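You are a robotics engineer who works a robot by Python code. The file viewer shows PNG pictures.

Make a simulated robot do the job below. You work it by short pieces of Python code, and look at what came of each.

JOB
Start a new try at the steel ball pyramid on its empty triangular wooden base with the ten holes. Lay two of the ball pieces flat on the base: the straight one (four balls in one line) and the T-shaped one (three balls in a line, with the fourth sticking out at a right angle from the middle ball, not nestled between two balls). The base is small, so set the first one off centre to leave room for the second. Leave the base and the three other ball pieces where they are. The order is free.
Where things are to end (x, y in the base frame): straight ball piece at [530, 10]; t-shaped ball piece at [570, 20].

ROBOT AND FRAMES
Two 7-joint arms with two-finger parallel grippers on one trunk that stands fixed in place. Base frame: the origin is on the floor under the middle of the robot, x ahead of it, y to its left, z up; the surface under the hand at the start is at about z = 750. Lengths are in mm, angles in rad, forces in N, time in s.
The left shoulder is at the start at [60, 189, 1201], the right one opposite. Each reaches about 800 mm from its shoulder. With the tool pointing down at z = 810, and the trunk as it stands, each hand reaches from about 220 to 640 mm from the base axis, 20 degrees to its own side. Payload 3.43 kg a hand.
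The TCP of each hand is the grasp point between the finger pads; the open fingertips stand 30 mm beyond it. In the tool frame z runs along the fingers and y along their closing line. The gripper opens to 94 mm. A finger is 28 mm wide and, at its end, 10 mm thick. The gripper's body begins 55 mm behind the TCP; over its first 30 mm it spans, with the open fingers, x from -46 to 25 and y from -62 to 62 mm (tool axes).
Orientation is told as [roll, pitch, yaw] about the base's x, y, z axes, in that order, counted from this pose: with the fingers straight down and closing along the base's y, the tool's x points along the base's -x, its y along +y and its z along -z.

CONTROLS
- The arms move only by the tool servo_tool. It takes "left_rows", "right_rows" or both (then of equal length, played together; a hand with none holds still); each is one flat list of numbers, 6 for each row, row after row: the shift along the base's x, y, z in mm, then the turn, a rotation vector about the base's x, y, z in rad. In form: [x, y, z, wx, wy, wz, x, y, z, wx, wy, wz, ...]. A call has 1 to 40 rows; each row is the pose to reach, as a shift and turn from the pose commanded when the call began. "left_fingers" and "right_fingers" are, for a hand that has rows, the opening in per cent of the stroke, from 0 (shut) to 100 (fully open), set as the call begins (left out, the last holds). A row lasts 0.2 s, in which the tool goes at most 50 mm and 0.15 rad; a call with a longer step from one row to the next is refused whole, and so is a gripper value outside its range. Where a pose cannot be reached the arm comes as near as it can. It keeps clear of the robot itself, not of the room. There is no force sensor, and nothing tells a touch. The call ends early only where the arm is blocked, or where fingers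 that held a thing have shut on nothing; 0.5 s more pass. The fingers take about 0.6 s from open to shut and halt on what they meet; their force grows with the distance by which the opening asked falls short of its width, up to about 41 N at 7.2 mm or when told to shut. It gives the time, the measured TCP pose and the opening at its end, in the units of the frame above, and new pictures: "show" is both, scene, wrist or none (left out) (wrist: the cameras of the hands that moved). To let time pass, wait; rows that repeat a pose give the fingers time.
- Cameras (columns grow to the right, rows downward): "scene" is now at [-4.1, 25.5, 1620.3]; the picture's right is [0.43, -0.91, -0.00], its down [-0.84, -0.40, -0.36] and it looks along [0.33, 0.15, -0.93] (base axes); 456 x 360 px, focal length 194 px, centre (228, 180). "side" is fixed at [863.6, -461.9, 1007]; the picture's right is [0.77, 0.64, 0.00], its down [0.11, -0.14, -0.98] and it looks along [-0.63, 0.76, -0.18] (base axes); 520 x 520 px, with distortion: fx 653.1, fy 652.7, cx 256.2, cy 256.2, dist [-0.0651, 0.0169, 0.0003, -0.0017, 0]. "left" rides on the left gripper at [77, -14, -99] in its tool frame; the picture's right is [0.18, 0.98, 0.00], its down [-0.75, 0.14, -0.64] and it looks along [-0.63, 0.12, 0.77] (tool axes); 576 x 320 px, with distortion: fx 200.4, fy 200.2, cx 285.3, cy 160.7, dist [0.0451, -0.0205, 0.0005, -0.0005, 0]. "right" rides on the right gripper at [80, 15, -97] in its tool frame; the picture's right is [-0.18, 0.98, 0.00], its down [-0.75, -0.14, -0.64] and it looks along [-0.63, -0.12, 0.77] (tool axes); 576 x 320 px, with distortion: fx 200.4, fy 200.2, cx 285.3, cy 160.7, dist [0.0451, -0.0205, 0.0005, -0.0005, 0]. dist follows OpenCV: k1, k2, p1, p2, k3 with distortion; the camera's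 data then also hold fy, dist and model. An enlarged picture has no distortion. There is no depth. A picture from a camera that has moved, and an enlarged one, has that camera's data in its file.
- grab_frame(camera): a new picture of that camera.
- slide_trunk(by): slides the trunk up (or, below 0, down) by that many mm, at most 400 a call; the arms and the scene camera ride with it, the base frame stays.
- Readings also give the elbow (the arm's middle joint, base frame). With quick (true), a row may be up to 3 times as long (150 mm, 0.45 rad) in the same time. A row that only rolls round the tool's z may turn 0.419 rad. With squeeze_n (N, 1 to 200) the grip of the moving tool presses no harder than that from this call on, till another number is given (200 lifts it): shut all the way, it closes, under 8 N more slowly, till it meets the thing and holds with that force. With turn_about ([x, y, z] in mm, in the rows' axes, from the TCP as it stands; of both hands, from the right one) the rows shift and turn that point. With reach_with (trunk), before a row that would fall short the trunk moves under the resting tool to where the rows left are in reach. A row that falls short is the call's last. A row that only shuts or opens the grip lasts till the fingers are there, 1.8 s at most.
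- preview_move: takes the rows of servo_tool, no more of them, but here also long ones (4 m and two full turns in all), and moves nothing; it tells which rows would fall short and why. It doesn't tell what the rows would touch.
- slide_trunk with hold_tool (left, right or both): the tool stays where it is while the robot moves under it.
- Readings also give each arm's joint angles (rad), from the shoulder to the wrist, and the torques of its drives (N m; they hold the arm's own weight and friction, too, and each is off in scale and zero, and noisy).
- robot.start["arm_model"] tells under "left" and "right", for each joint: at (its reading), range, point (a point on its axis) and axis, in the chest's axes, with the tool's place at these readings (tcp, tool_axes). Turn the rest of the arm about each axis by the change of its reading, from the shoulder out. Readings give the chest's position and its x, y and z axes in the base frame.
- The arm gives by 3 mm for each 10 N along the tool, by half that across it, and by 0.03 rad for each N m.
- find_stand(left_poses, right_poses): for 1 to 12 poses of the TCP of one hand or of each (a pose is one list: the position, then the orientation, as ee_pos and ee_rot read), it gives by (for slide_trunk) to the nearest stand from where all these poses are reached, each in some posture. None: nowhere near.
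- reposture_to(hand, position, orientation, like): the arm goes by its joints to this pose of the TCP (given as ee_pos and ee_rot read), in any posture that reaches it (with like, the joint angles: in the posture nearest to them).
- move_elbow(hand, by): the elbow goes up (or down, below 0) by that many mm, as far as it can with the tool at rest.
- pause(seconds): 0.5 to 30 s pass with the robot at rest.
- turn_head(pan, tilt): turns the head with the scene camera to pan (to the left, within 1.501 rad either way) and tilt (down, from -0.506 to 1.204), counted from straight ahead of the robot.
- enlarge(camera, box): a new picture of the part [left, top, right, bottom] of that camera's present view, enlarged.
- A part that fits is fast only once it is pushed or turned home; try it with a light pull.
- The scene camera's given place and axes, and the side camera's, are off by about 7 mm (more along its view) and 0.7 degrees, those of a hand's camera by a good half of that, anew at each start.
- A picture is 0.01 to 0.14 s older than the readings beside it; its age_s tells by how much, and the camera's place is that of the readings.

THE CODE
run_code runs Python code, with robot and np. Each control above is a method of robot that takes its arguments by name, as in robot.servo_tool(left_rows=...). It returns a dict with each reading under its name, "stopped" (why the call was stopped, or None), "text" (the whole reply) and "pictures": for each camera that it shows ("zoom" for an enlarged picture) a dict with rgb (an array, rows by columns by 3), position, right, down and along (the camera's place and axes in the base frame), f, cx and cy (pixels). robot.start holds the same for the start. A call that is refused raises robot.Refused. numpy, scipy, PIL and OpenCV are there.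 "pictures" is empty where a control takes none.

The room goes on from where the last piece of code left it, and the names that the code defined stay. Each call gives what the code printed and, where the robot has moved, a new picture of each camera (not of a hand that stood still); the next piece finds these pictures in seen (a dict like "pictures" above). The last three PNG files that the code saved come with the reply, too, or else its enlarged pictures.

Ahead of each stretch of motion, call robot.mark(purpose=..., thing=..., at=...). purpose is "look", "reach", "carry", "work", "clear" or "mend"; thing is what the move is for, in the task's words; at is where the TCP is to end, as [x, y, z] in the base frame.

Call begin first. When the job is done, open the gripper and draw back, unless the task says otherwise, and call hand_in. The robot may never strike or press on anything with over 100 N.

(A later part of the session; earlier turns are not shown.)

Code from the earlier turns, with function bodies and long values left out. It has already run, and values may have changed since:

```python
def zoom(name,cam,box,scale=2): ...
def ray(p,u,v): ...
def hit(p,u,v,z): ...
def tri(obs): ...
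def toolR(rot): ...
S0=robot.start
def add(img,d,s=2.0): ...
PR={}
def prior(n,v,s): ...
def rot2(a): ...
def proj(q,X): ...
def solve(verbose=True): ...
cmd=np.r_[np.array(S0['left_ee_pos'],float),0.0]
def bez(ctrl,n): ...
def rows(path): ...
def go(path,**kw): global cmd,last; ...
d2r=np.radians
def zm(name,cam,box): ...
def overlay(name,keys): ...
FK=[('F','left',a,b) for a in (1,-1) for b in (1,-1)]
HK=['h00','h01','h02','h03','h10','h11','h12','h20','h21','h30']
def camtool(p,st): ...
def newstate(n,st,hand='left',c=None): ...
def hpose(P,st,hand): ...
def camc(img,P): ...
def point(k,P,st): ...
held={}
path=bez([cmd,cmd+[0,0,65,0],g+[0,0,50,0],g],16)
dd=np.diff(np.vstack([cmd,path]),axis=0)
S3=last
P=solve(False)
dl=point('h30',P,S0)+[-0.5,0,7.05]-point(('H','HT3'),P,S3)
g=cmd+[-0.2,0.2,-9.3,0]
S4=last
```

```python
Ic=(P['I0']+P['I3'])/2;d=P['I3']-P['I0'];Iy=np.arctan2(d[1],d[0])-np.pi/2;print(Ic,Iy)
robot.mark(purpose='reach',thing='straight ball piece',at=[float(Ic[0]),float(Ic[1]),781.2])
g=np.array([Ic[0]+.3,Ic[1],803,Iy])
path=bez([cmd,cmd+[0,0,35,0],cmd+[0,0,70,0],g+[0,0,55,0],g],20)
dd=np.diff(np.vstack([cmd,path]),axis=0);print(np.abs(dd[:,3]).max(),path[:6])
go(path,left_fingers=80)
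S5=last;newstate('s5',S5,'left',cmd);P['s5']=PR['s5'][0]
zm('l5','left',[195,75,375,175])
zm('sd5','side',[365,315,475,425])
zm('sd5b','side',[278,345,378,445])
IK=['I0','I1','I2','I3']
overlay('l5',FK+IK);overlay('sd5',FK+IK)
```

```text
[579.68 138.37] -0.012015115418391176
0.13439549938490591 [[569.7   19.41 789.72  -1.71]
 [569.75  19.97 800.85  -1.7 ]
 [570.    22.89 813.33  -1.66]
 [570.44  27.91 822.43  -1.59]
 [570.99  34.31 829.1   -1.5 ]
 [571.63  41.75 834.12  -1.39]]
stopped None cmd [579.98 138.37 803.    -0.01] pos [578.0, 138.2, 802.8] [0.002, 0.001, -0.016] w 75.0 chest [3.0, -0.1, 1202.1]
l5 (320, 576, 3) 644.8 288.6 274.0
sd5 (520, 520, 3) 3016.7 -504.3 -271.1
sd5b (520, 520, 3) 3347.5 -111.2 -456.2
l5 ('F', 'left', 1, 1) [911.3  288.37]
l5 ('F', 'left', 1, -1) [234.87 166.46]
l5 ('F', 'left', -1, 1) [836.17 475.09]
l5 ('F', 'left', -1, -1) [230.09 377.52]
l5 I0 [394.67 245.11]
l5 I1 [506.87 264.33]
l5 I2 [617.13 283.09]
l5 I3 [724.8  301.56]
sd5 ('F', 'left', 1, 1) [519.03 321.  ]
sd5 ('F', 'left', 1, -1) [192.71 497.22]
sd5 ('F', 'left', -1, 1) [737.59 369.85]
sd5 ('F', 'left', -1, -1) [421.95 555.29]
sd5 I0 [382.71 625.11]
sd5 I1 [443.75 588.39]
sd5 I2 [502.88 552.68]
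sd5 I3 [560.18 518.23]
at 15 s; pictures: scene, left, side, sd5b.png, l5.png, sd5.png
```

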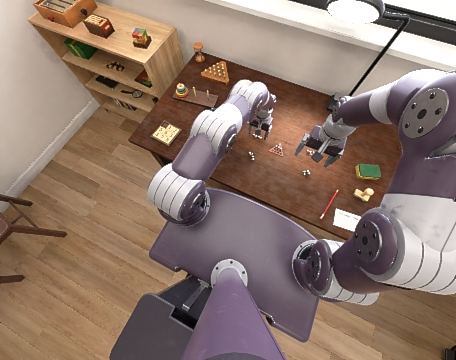

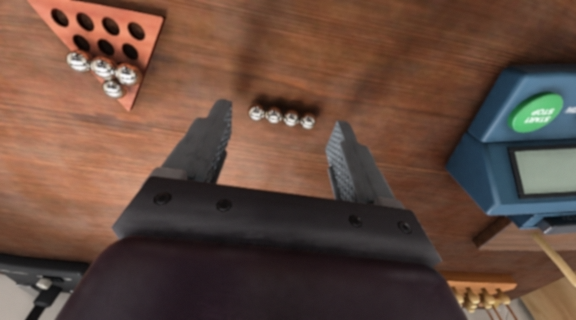

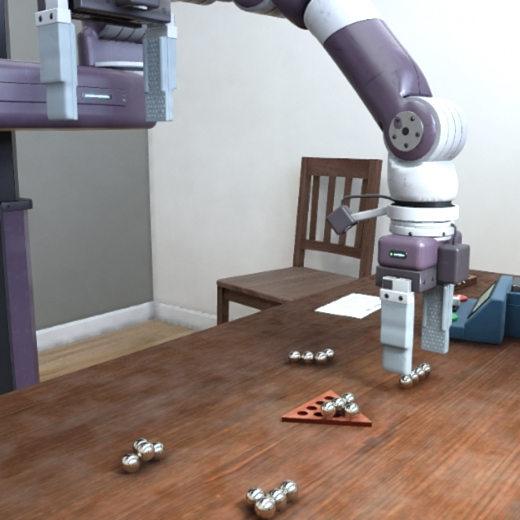

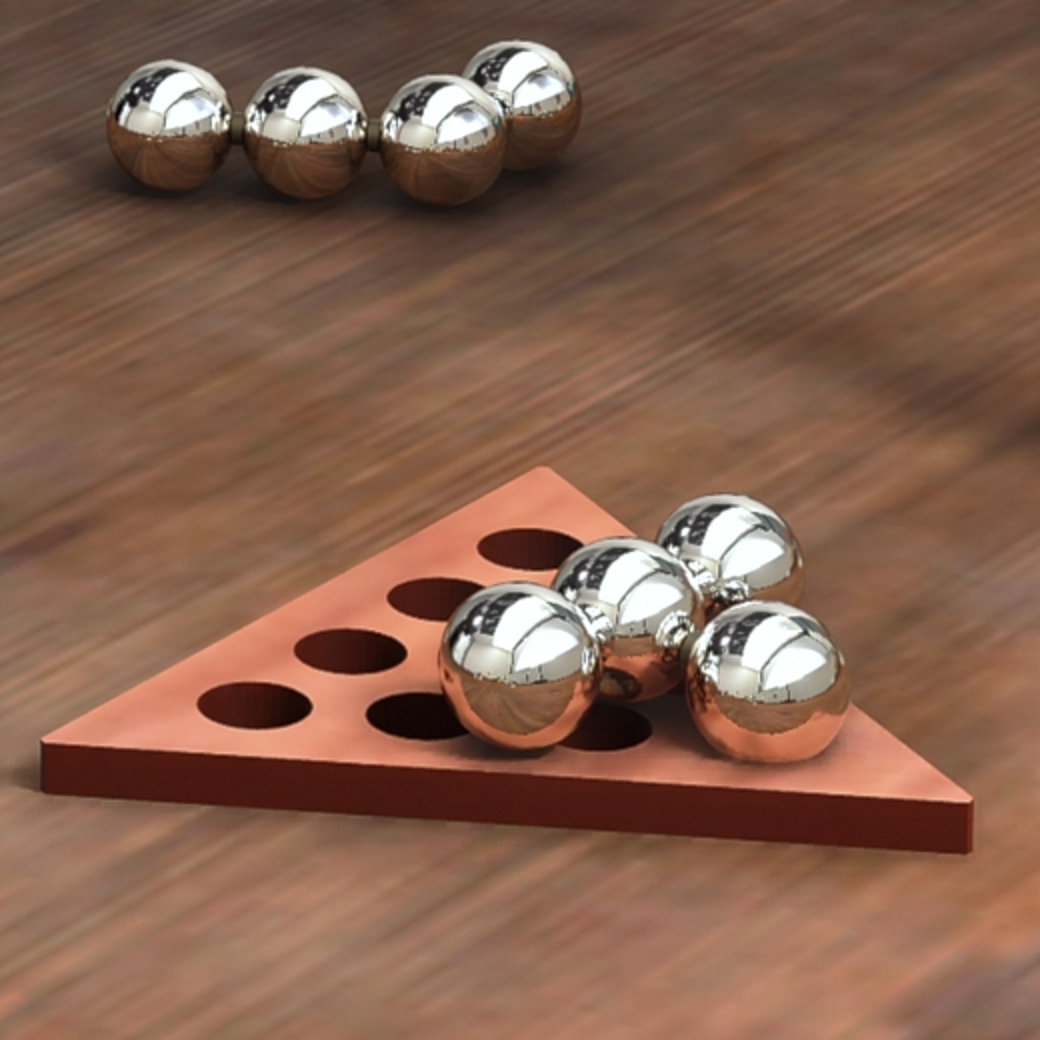

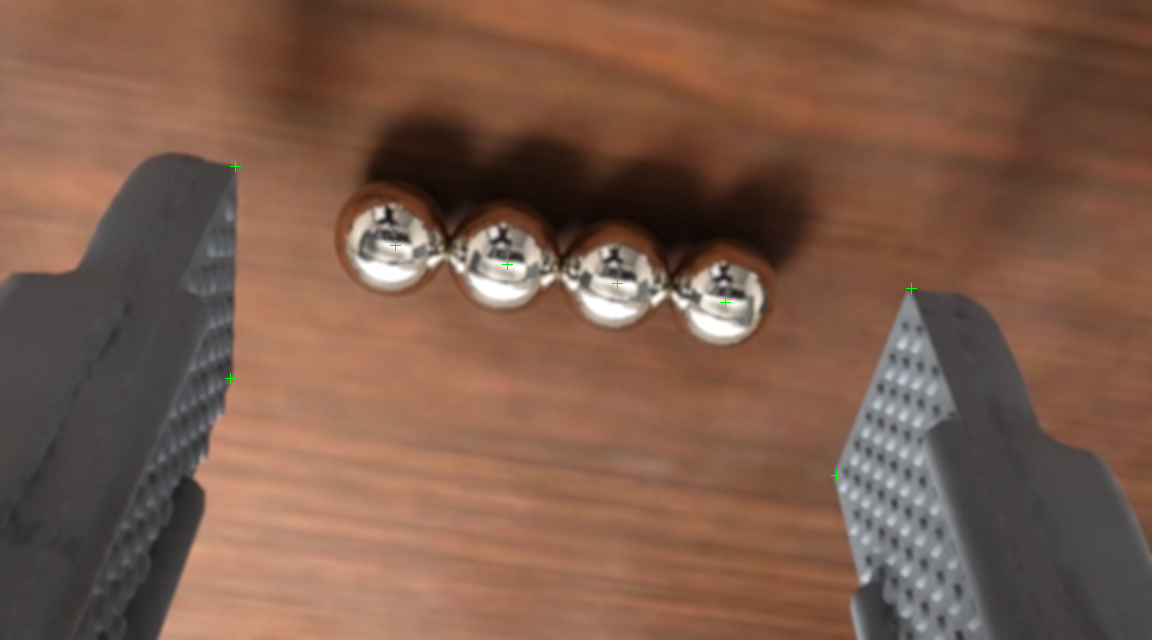

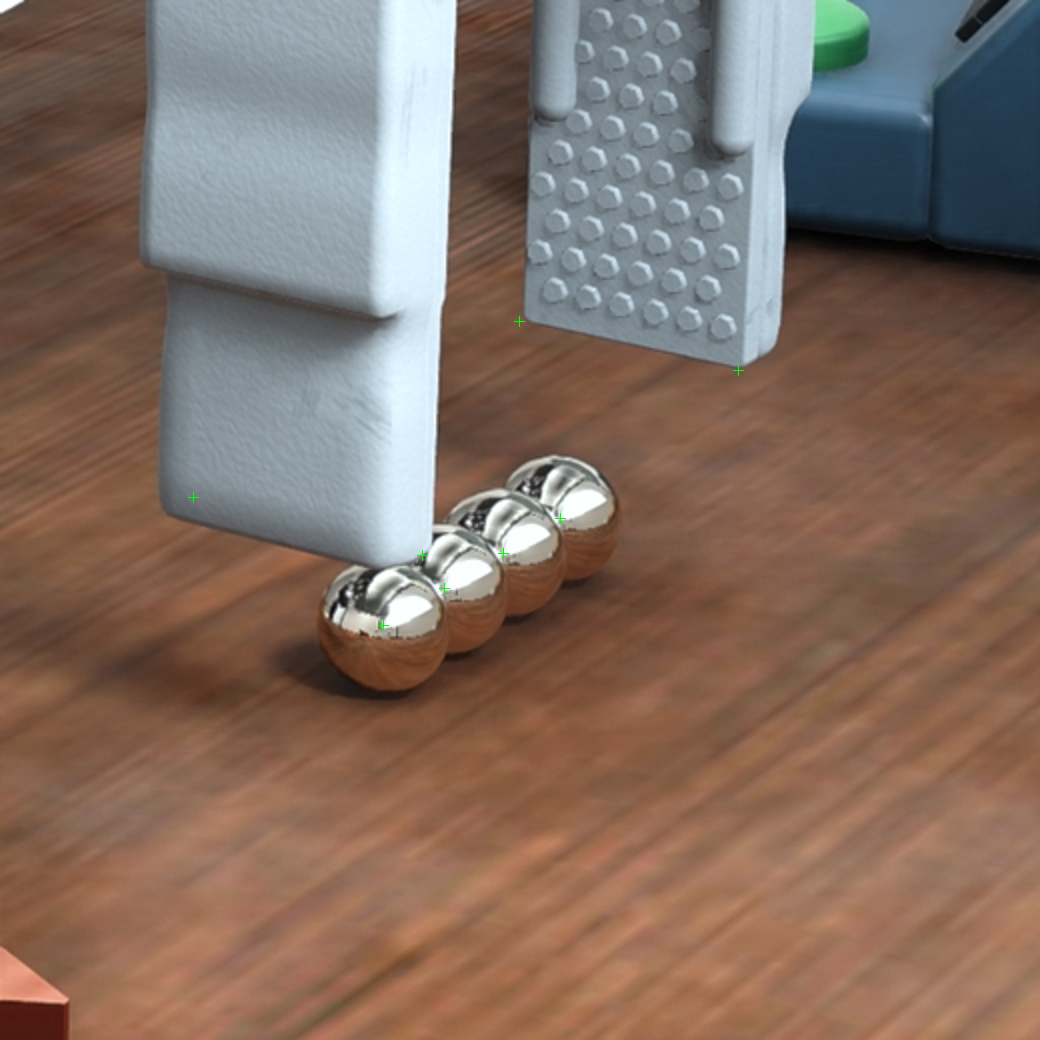

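```python
add('l5',dict(I0=(391,238),I1=(504,256),I2=(615,275),I3=(723,293)),2)
add('sd5',{('F','left',1,1):(525,320),('F','left',-1,1):(743,367)},2)
P=solve(False);print(P['s5'],P['zt'])
Ic=(P['I0']+P['I3'])/2;d=P['I3']-P['I0'];Iy=np.arctan2(d[1],d[0])-np.pi/2
t,R=hpose(P,S5,'left');tip=t+R@[0,0,25]
dl=np.r_[Ic,P['zt'][0]+7.05]-tip;print(dl,Iy,P['s5'][5])
assert np.abs(dl[:2]).max()<2.5 and -23.5<dl[2]<-20
g=cmd+np.r_[dl,Iy-P['s5'][5]]
go(bez([cmd,g],4))
go([cmd],left_fingers=0,squeeze_n=15)
S6=last;newstate('s6',S6,'left',cmd);P['s6']=PR['s6'][0]
zm('l6','left',[195,75,375,175])
zm('sd6','side',[365,315,475,425])
overlay('l6',FK+IK);overlay('sd6',FK+IK)
```

```text
[579.51 138.55 803.22   0.     0.    -0.02] [749.62]
[  0.02  -0.4  -21.55] -0.01027426507436191 -0.015845078565878558
stopped None cmd [580.   137.97 781.45  -0.01] pos [579.1, 137.7, 780.6] [0.001, 0.0, -0.007] w 75.0 chest [3.1, -0.1, 1202.1]
stopped None cmd [580.   137.97 781.45  -0.01] pos [578.7, 137.7, 780.4] [0.003, 0.0, -0.007] w 55.9 chest [3.0, -0.2, 1202.1]
l6 (320, 576, 3) 644.8 288.6 274.0
sd6 (520, 520, 3) 3016.7 -504.3 -271.1
l6 ('F', 'left', 1, 1) [831.67 273.63]
l6 ('F', 'left', 1, -1) [323.51 182.27]
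l6 ('F', 'left', -1, 1) [764.72 462.66]
l6 ('F', 'left', -1, -1) [309.21 389.47]
l6 I0 [375.55 329.46]
l6 I1 [501.38 350.43]
l6 I2 [624.5  371.28]
l6 I3 [744.13 391.53]
sd6 ('F', 'left', 1, 1) [474.74 521.41]
sd6 ('F', 'left', 1, -1) [235.09 666.22]
sd6 ('F', 'left', -1, 1) [693.45 574.53]
sd6 ('F', 'left', -1, -1) [462.06 726.75]
sd6 I0 [382.56 625.4 ]
sd6 I1 [443.21 588.46]
sd6 I2 [502.43 552.69]
sd6 I3 [559.54 518.21]
at 18 s; pictures: scene, left, side, l6.png, sd6.png
```

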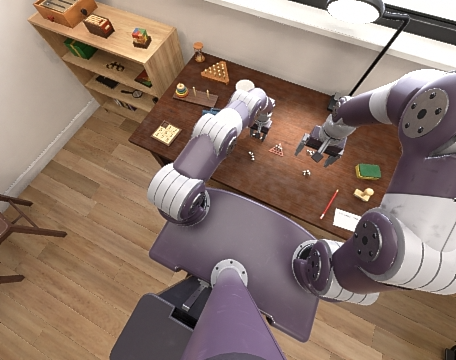

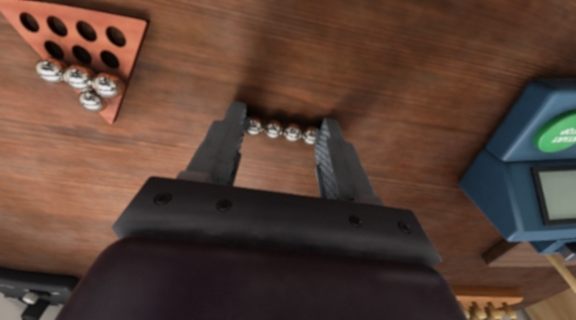

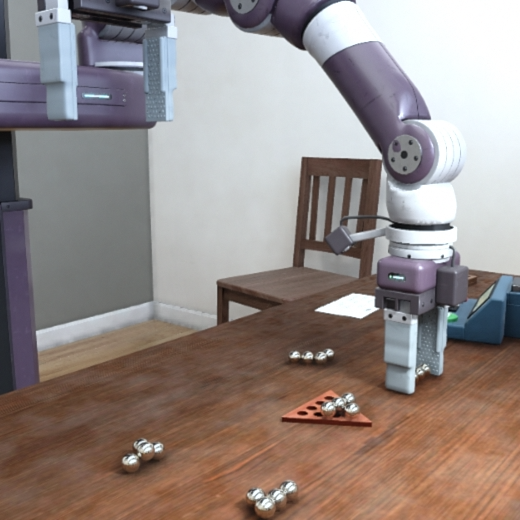

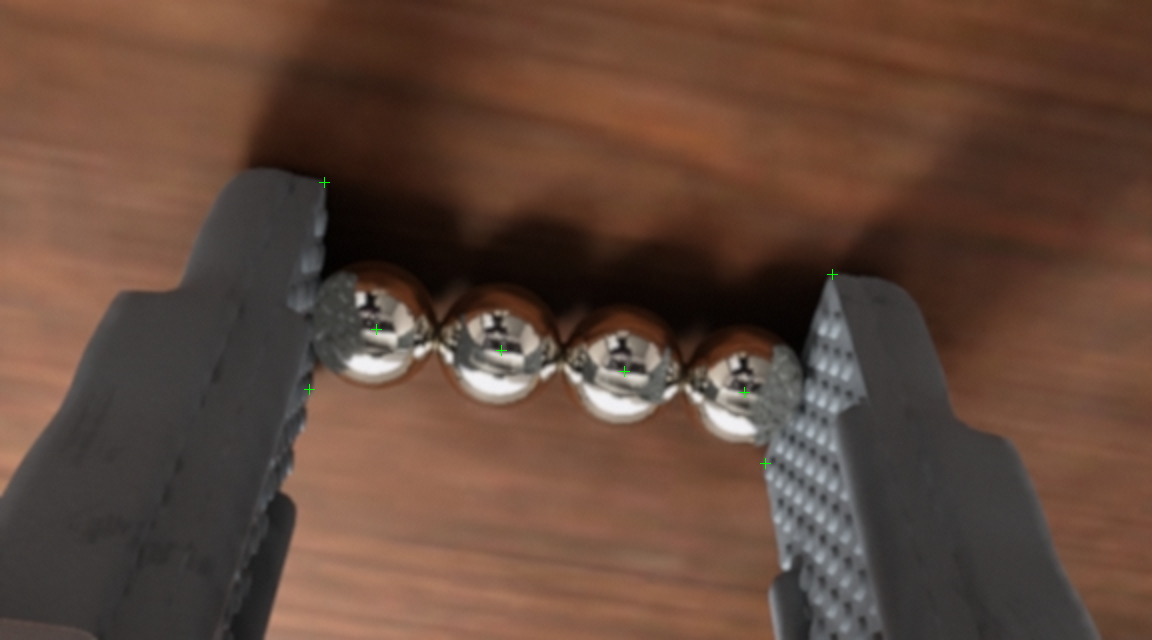

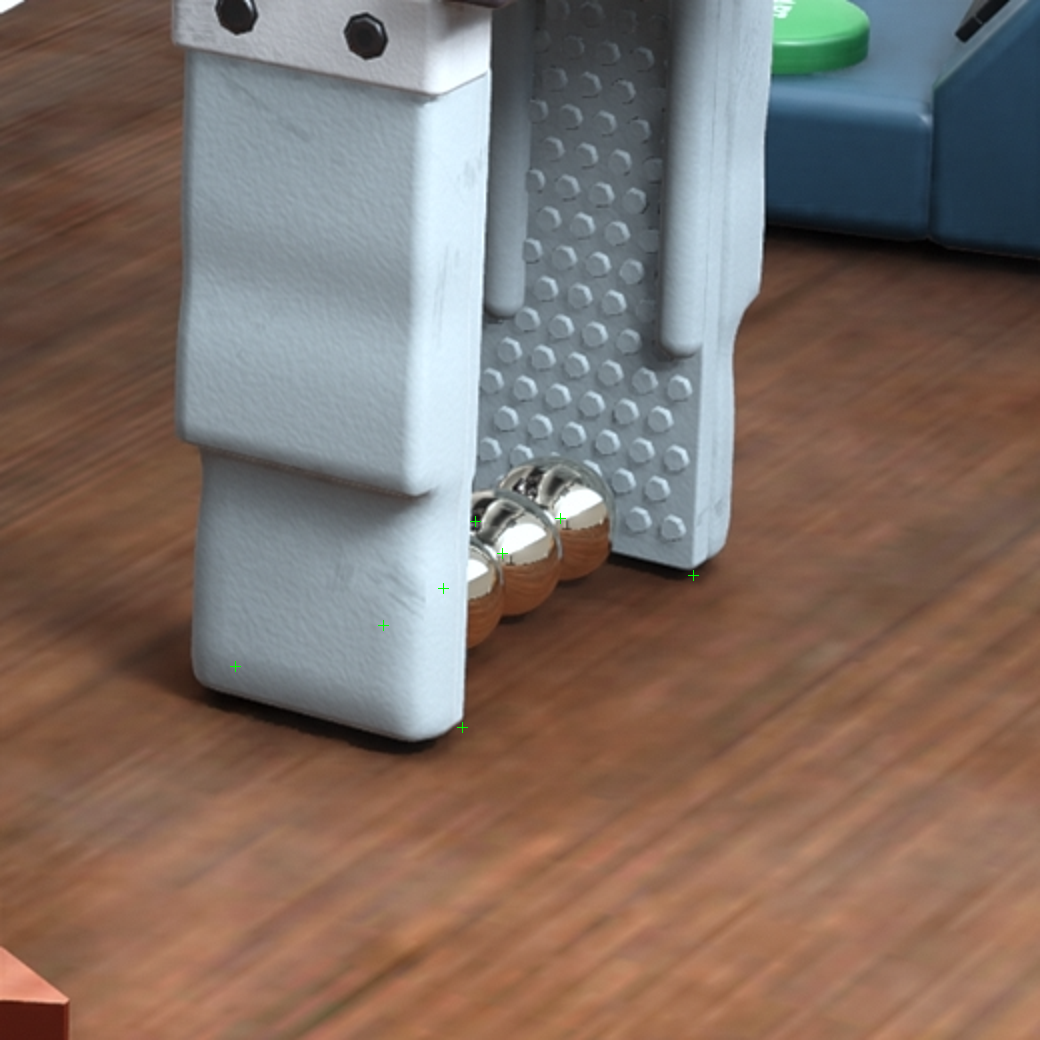

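```python
Hc=(point('h00',P,S0)+point('h03',P,S0))/2;print(Hc,P['B'][2])
robot.mark(purpose='carry',thing='straight ball piece',at=[float(Hc[0]),float(Hc[1]),785])
g=np.array([Hc[0]+.6,Hc[1],795,P['B'][2]+.002])
go(bez([cmd,cmd+[0,0,60,0],g+[0,0,50,0],g],11))
S7=last;newstate('s7',S7,'left',cmd);P['s7']=PR['s7'][0]
zm('l7','left',[195,75,375,175])
zm('sd7','side',[272,345,372,445])
overlay('l7',FK+HK[:4]);overlay('sd7',FK+HK[:4])
```

```text
[538.31  15.3  754.21] 0.004554296061507856
stopped None cmd [538.91  15.3  795.     0.01] pos [538.5, 14.5, 794.2] [-0.001, 0.001, 0.004] w 55.9 chest [2.9, -0.6, 1202.1]
l7 (320, 576, 3) 644.8 288.6 274.0
sd7 (520, 520, 3) 3350.2 -80.3 -456.6
l7 ('F', 'left', 1, 1) [831.67 273.63]
l7 ('F', 'left', 1, -1) [323.51 182.27]
l7 ('F', 'left', -1, 1) [764.72 462.66]
l7 ('F', 'left', -1, -1) [309.21 389.47]
l7 h00 [386.24 257.22]
l7 h01 [507.18 278.25]
l7 h02 [625.49 298.83]
l7 h03 [741.26 318.97]
sd7 ('F', 'left', 1, 1) [512.71 393.11]
sd7 ('F', 'left', 1, -1) [150.13 581.26]
sd7 ('F', 'left', -1, 1) [757.61 461.51]
sd7 ('F', 'left', -1, -1) [402.92 660.38]
sd7 h00 [316.01 705.15]
sd7 h01 [411.97 651.2 ]
sd7 h02 [504.4  599.24]
sd7 h03 [593.49 549.15]
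at 21 s; pictures: scene, left, side, l7.png, sd7.png
```

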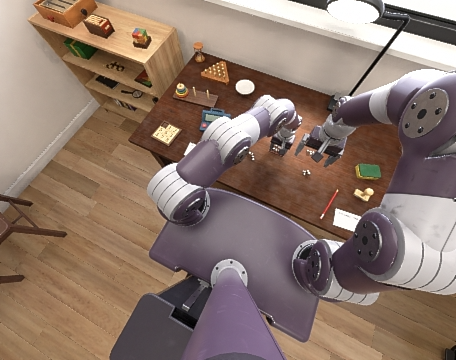

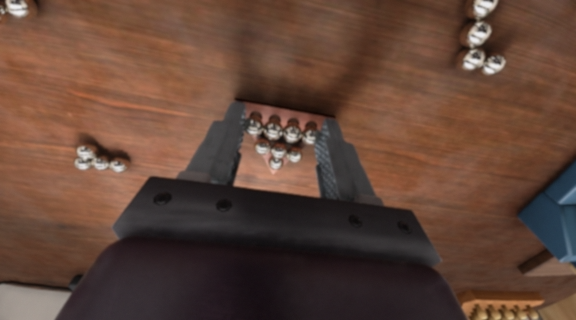

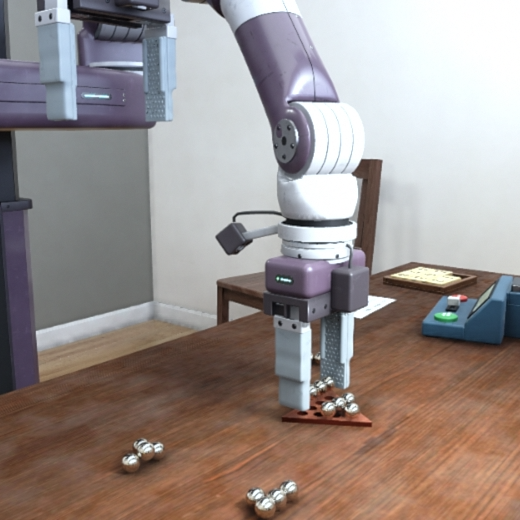

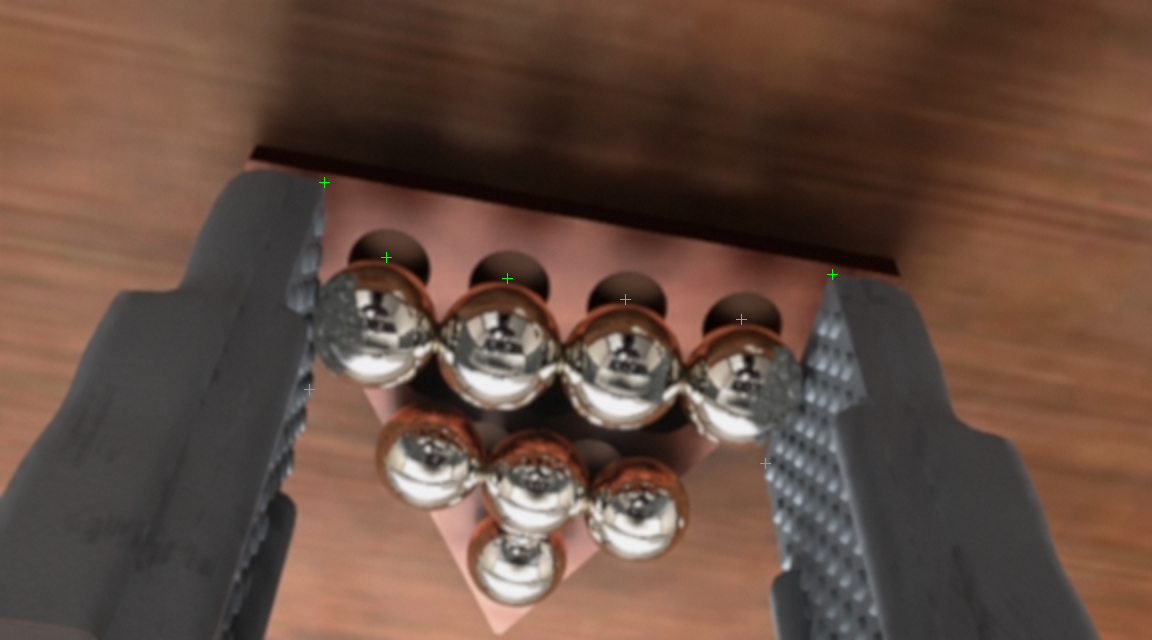

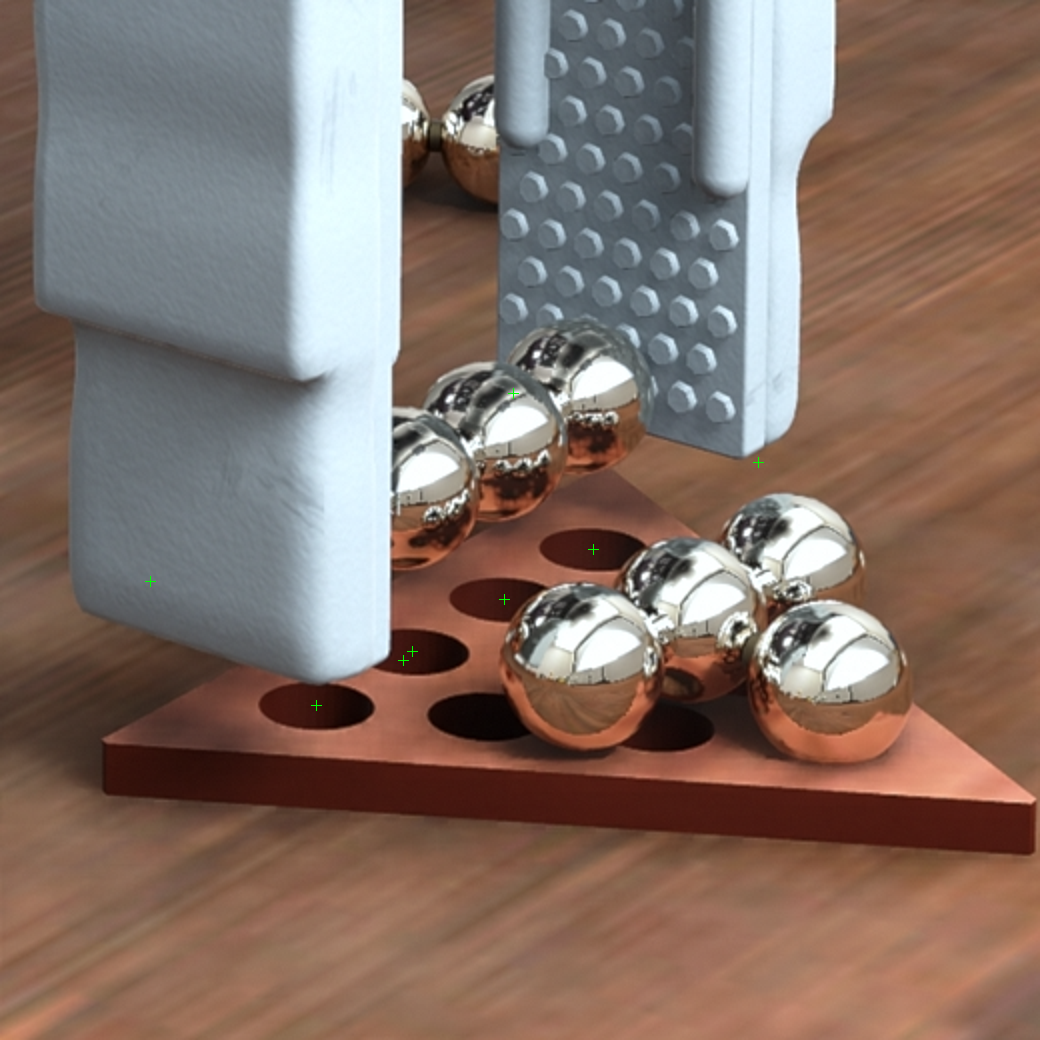

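```python
for i in range(4): prior('HI%d'%i,[0,(i-1.5)*14.33,24.9],[1,.4,.5])
add('l7',{'h00':(389,266),'h01':(510,286.5),'h02':(627,307),'h03':(742,327),('H','HI0'):(374,325),('H','HI1'):(500,346),('H','HI2'):(622,366),('H','HI3'):(742,385)},2)
add('sd7',{('F','left',-1,1):(743,458),('F','left',-1,-1):(389,657),('H','HI3'):(579,396),('H','HI2'):(492,442)},2)
P=solve(False);print(P['s7'])
DL=np.array([point('h0%d'%i,P,S0)+[0,0,7.05]-point(('H','HI%d'%i),P,S7) for i in range(4)]);print(DL,DL.mean(0))
```

```text
[537.77  14.5  794.71  -0.     0.     0.  ]
[[ 0.8  -0.04 -8.57]
 [ 0.8   0.52 -8.56]
 [ 0.8   1.18 -8.44]
 [ 0.82  1.73 -8.42]] [ 0.8   0.85 -8.5 ]
at 21 s; pictures: none, as the robot has not moved
```

```python
g=cmd+[0.8,0.7,-10.1,0]
go(bez([cmd,g],3))
zm('sd8a','side',[272,345,372,445])
assert last['stopped'] is None
robot.mark(purpose='clear',thing='straight ball piece',at=[float(x) for x in cmd[:3]])
go([cmd],left_fingers=74)
S8=last;newstate('s8',S8,'left',cmd);P['s8']=PR['s8'][0]
zm('l8','left',[195,80,375,180])
zm('sd8','side',[272,345,372,445])
```

```text
stopped None cmd [539.71  16.   784.9    0.01] pos [539.2, 15.1, 785.4] [-0.001, 0.001, 0.004] w 55.9 chest [3.0, -0.5, 1202.1]
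sd8a (520, 520, 3) 3350.2 -80.3 -456.6
stopped None cmd [539.71  16.   784.9    0.01] pos [538.7, 15.2, 785.4] [-0.001, 0.001, 0.004] w 69.7 chest [2.9, -0.6, 1202.1]
l8 (320, 576, 3) 644.2 288.6 257.9
sd8 (520, 520, 3) 3350.2 -80.3 -456.6
at 22 s; pictures: scene, left, side, sd8a.png, l8.png, sd8.png
```

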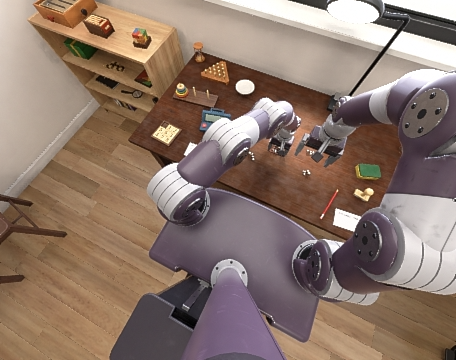

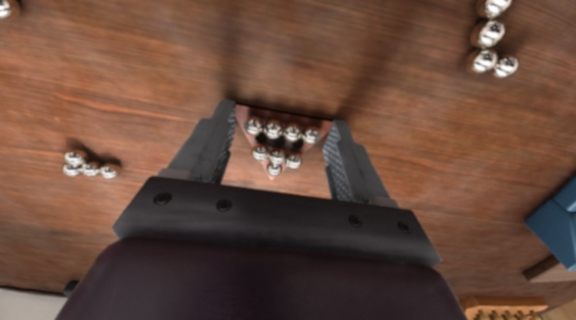

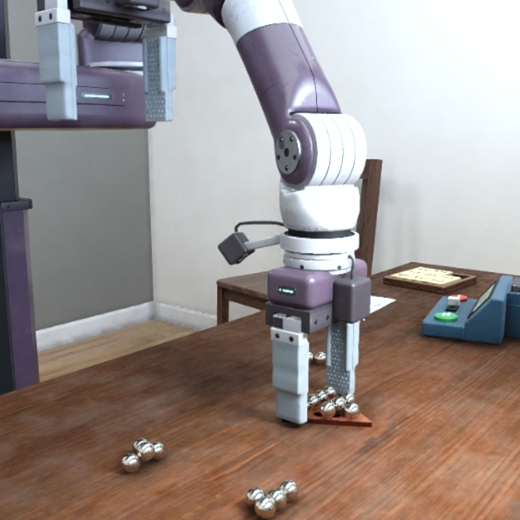

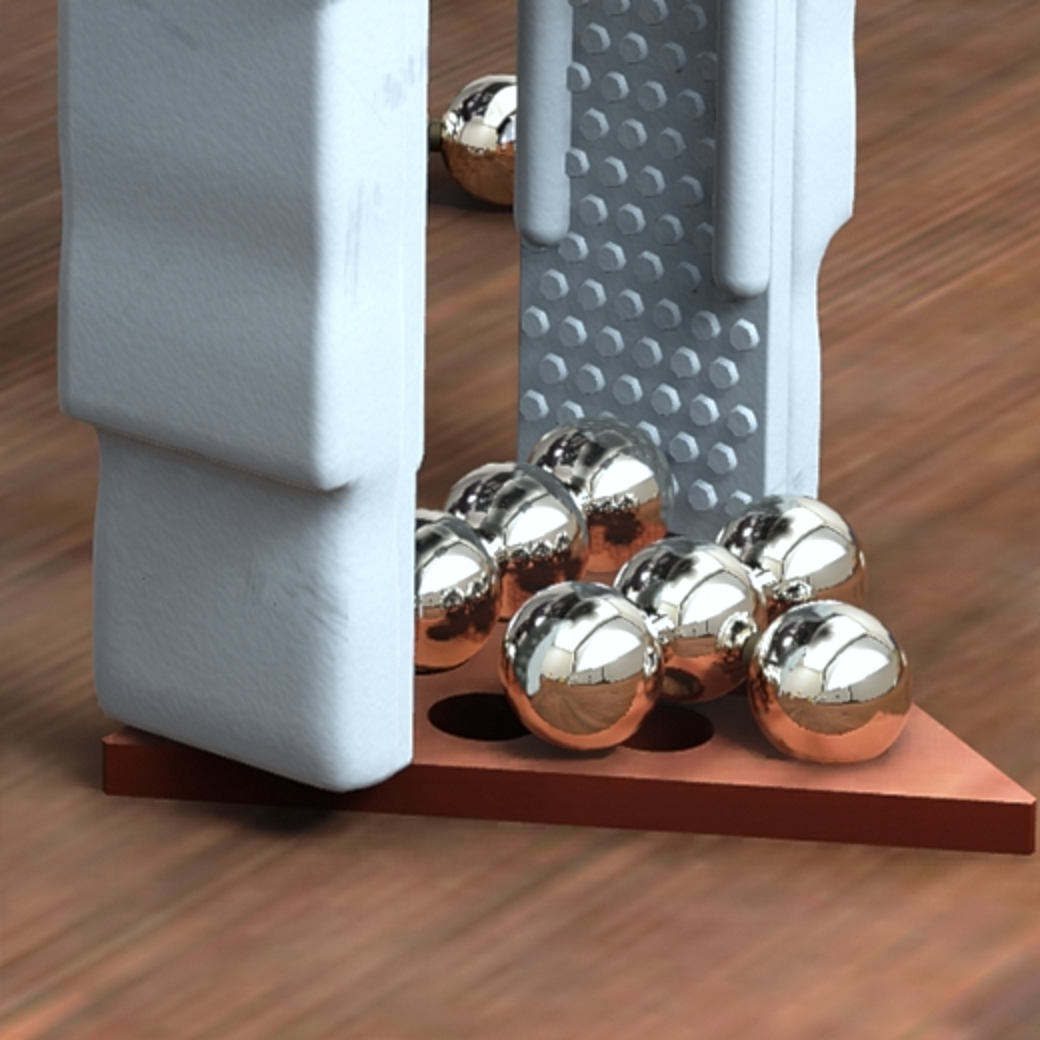

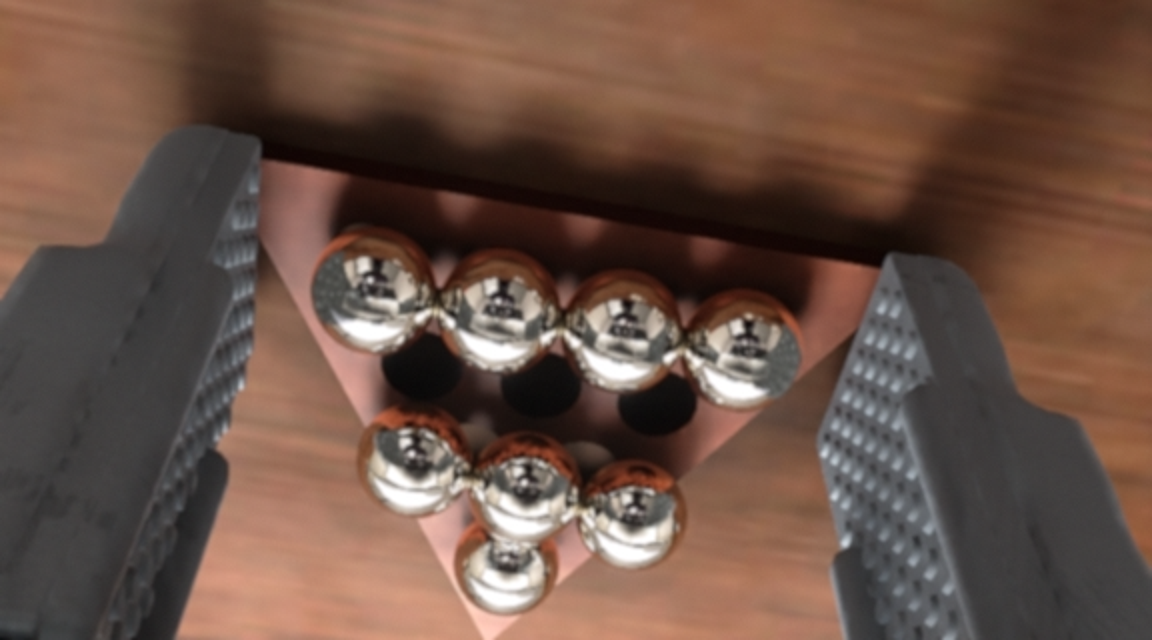

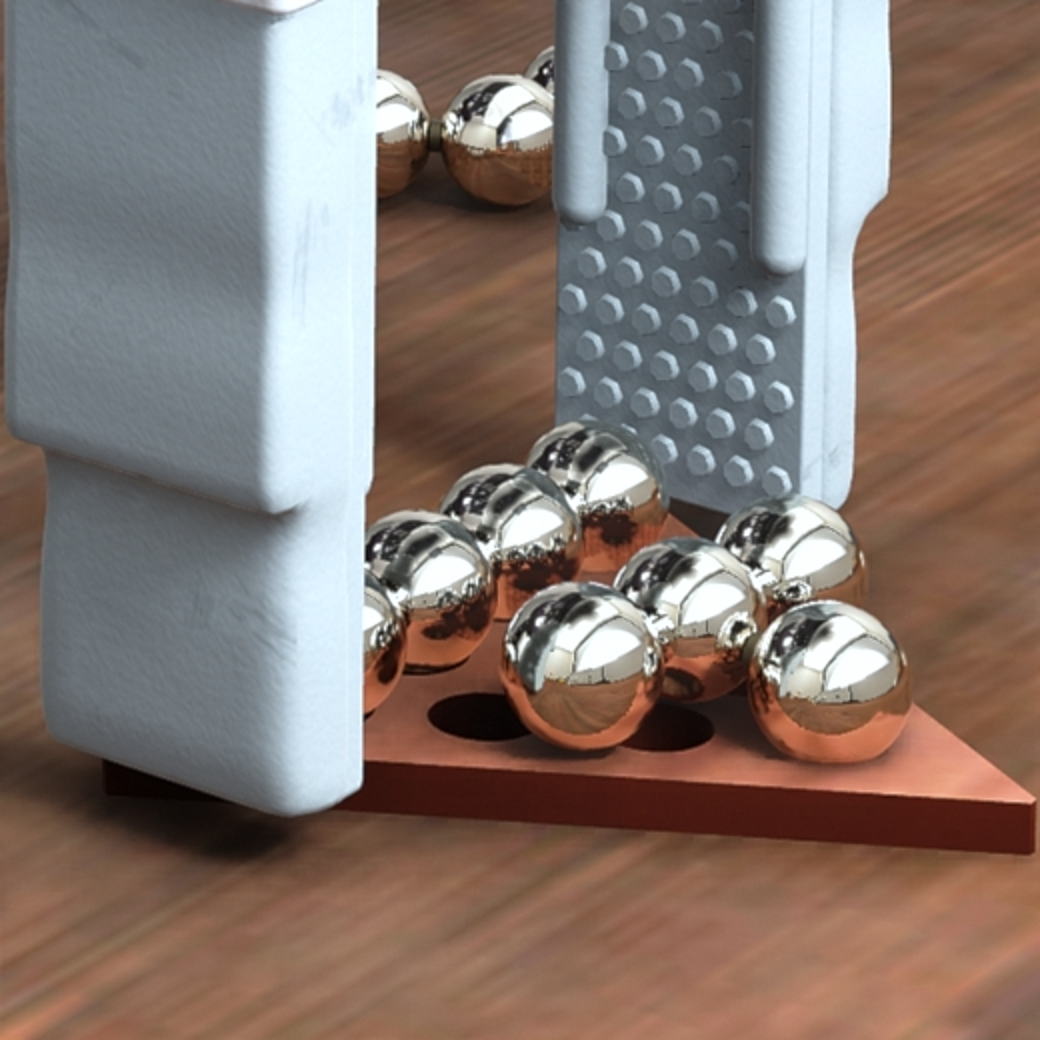

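```python
g=np.array([490,130,940,cmd[3]])
robot.mark(purpose='clear',thing='straight ball piece',at=[490,130,940])
go(bez([cmd,cmd+[0,0,70,0],cmd+[0,0,135,0],g],9),left_fingers=100)
S9=last
zm('sd9','side',[276,355,376,450])
zm('sc9','scene',[240,120,320,183])
q=camc('sd9',P);q8=camc('l8',P);s8=camc('sd8',P)
for n,a,b in [('I1',(499,311),(417,591)),('I2',(622,331),(502,542)),('I3',(742,350),(591,496)),('T2',(415,461),(582,666)),('T1',(525,487),(689,620)),('T0',(633,514),(789,574)),('T3',(506,565),(830,683))]:
    print(n,tri([(q8,a[0]/2,a[1]/2),(s8,b[0]/2,b[1]/2)])[0])
```

```text
stopped None cmd [490.   130.   940.     0.01] pos [489.2, 128.8, 941.4] [-0.002, 0.001, 0.004] w 93.9 chest [1.9, -0.5, 1201.2]
sd9 (520, 520, 3) 3358.6 -102.0 -497.5
sc9 (360, 456, 3) 1103.9 -68.4 342.5
I1 [538.92   8.24 759.99]
I2 [538.62  22.54 760.03]
I3 [538.65  37.06 759.82]
T2 [561.33   1.23 761.38]
T1 [563.04  15.48 761.23]
T0 [564.59  29.8  761.3 ]
T3 [577.93  15.25 759.61]
at 24 s; pictures: scene, left, side, sd9.png, sc9.png
```

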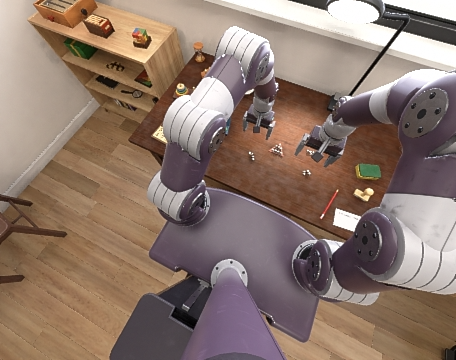

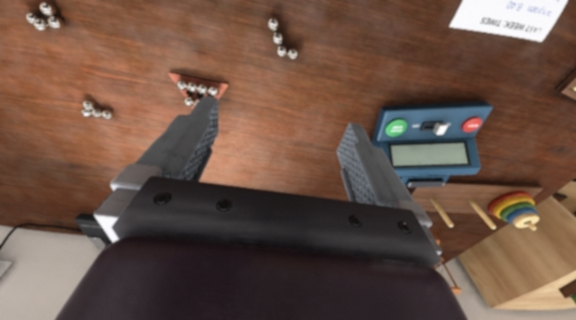

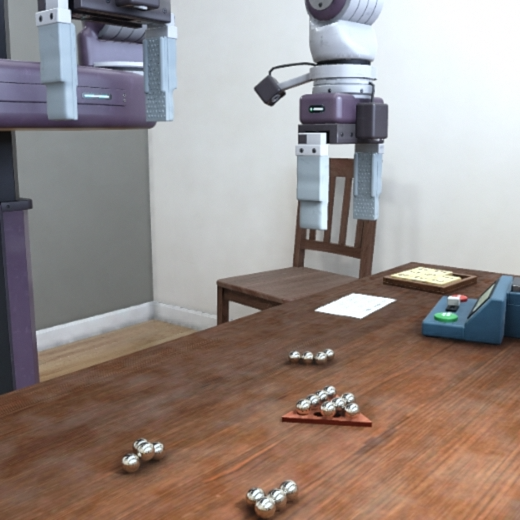

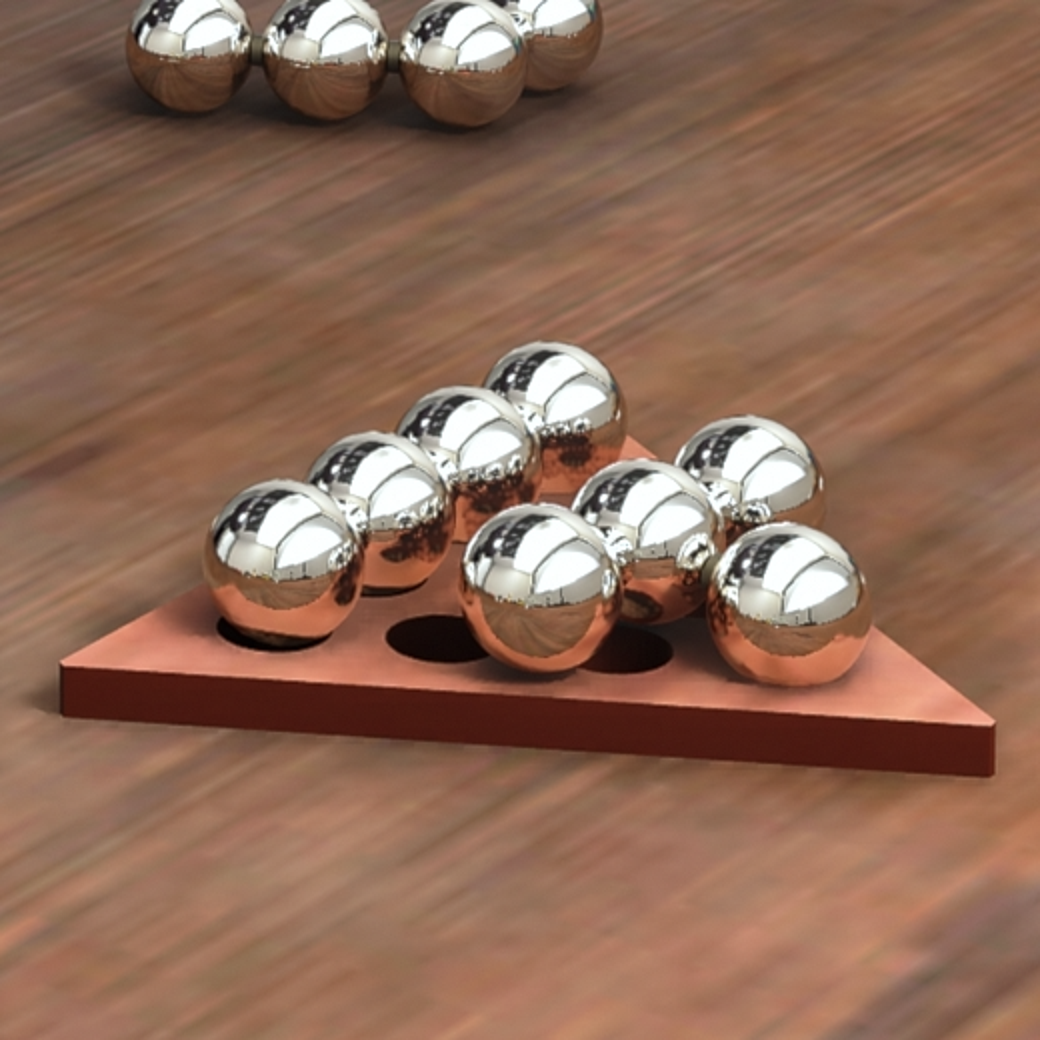

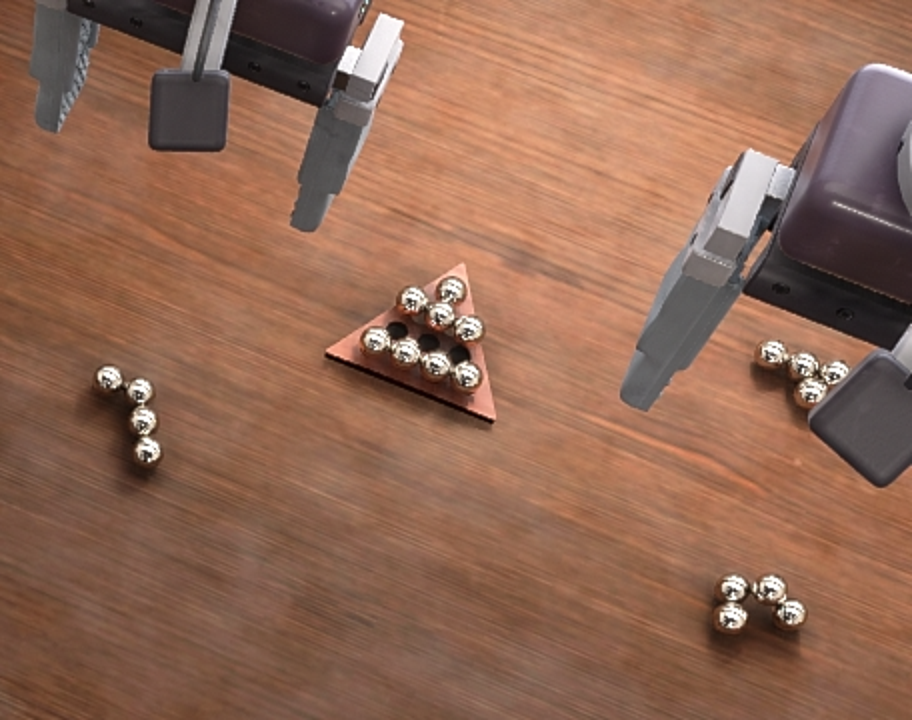

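Request:
hand_in()

```text
Handed in.
```

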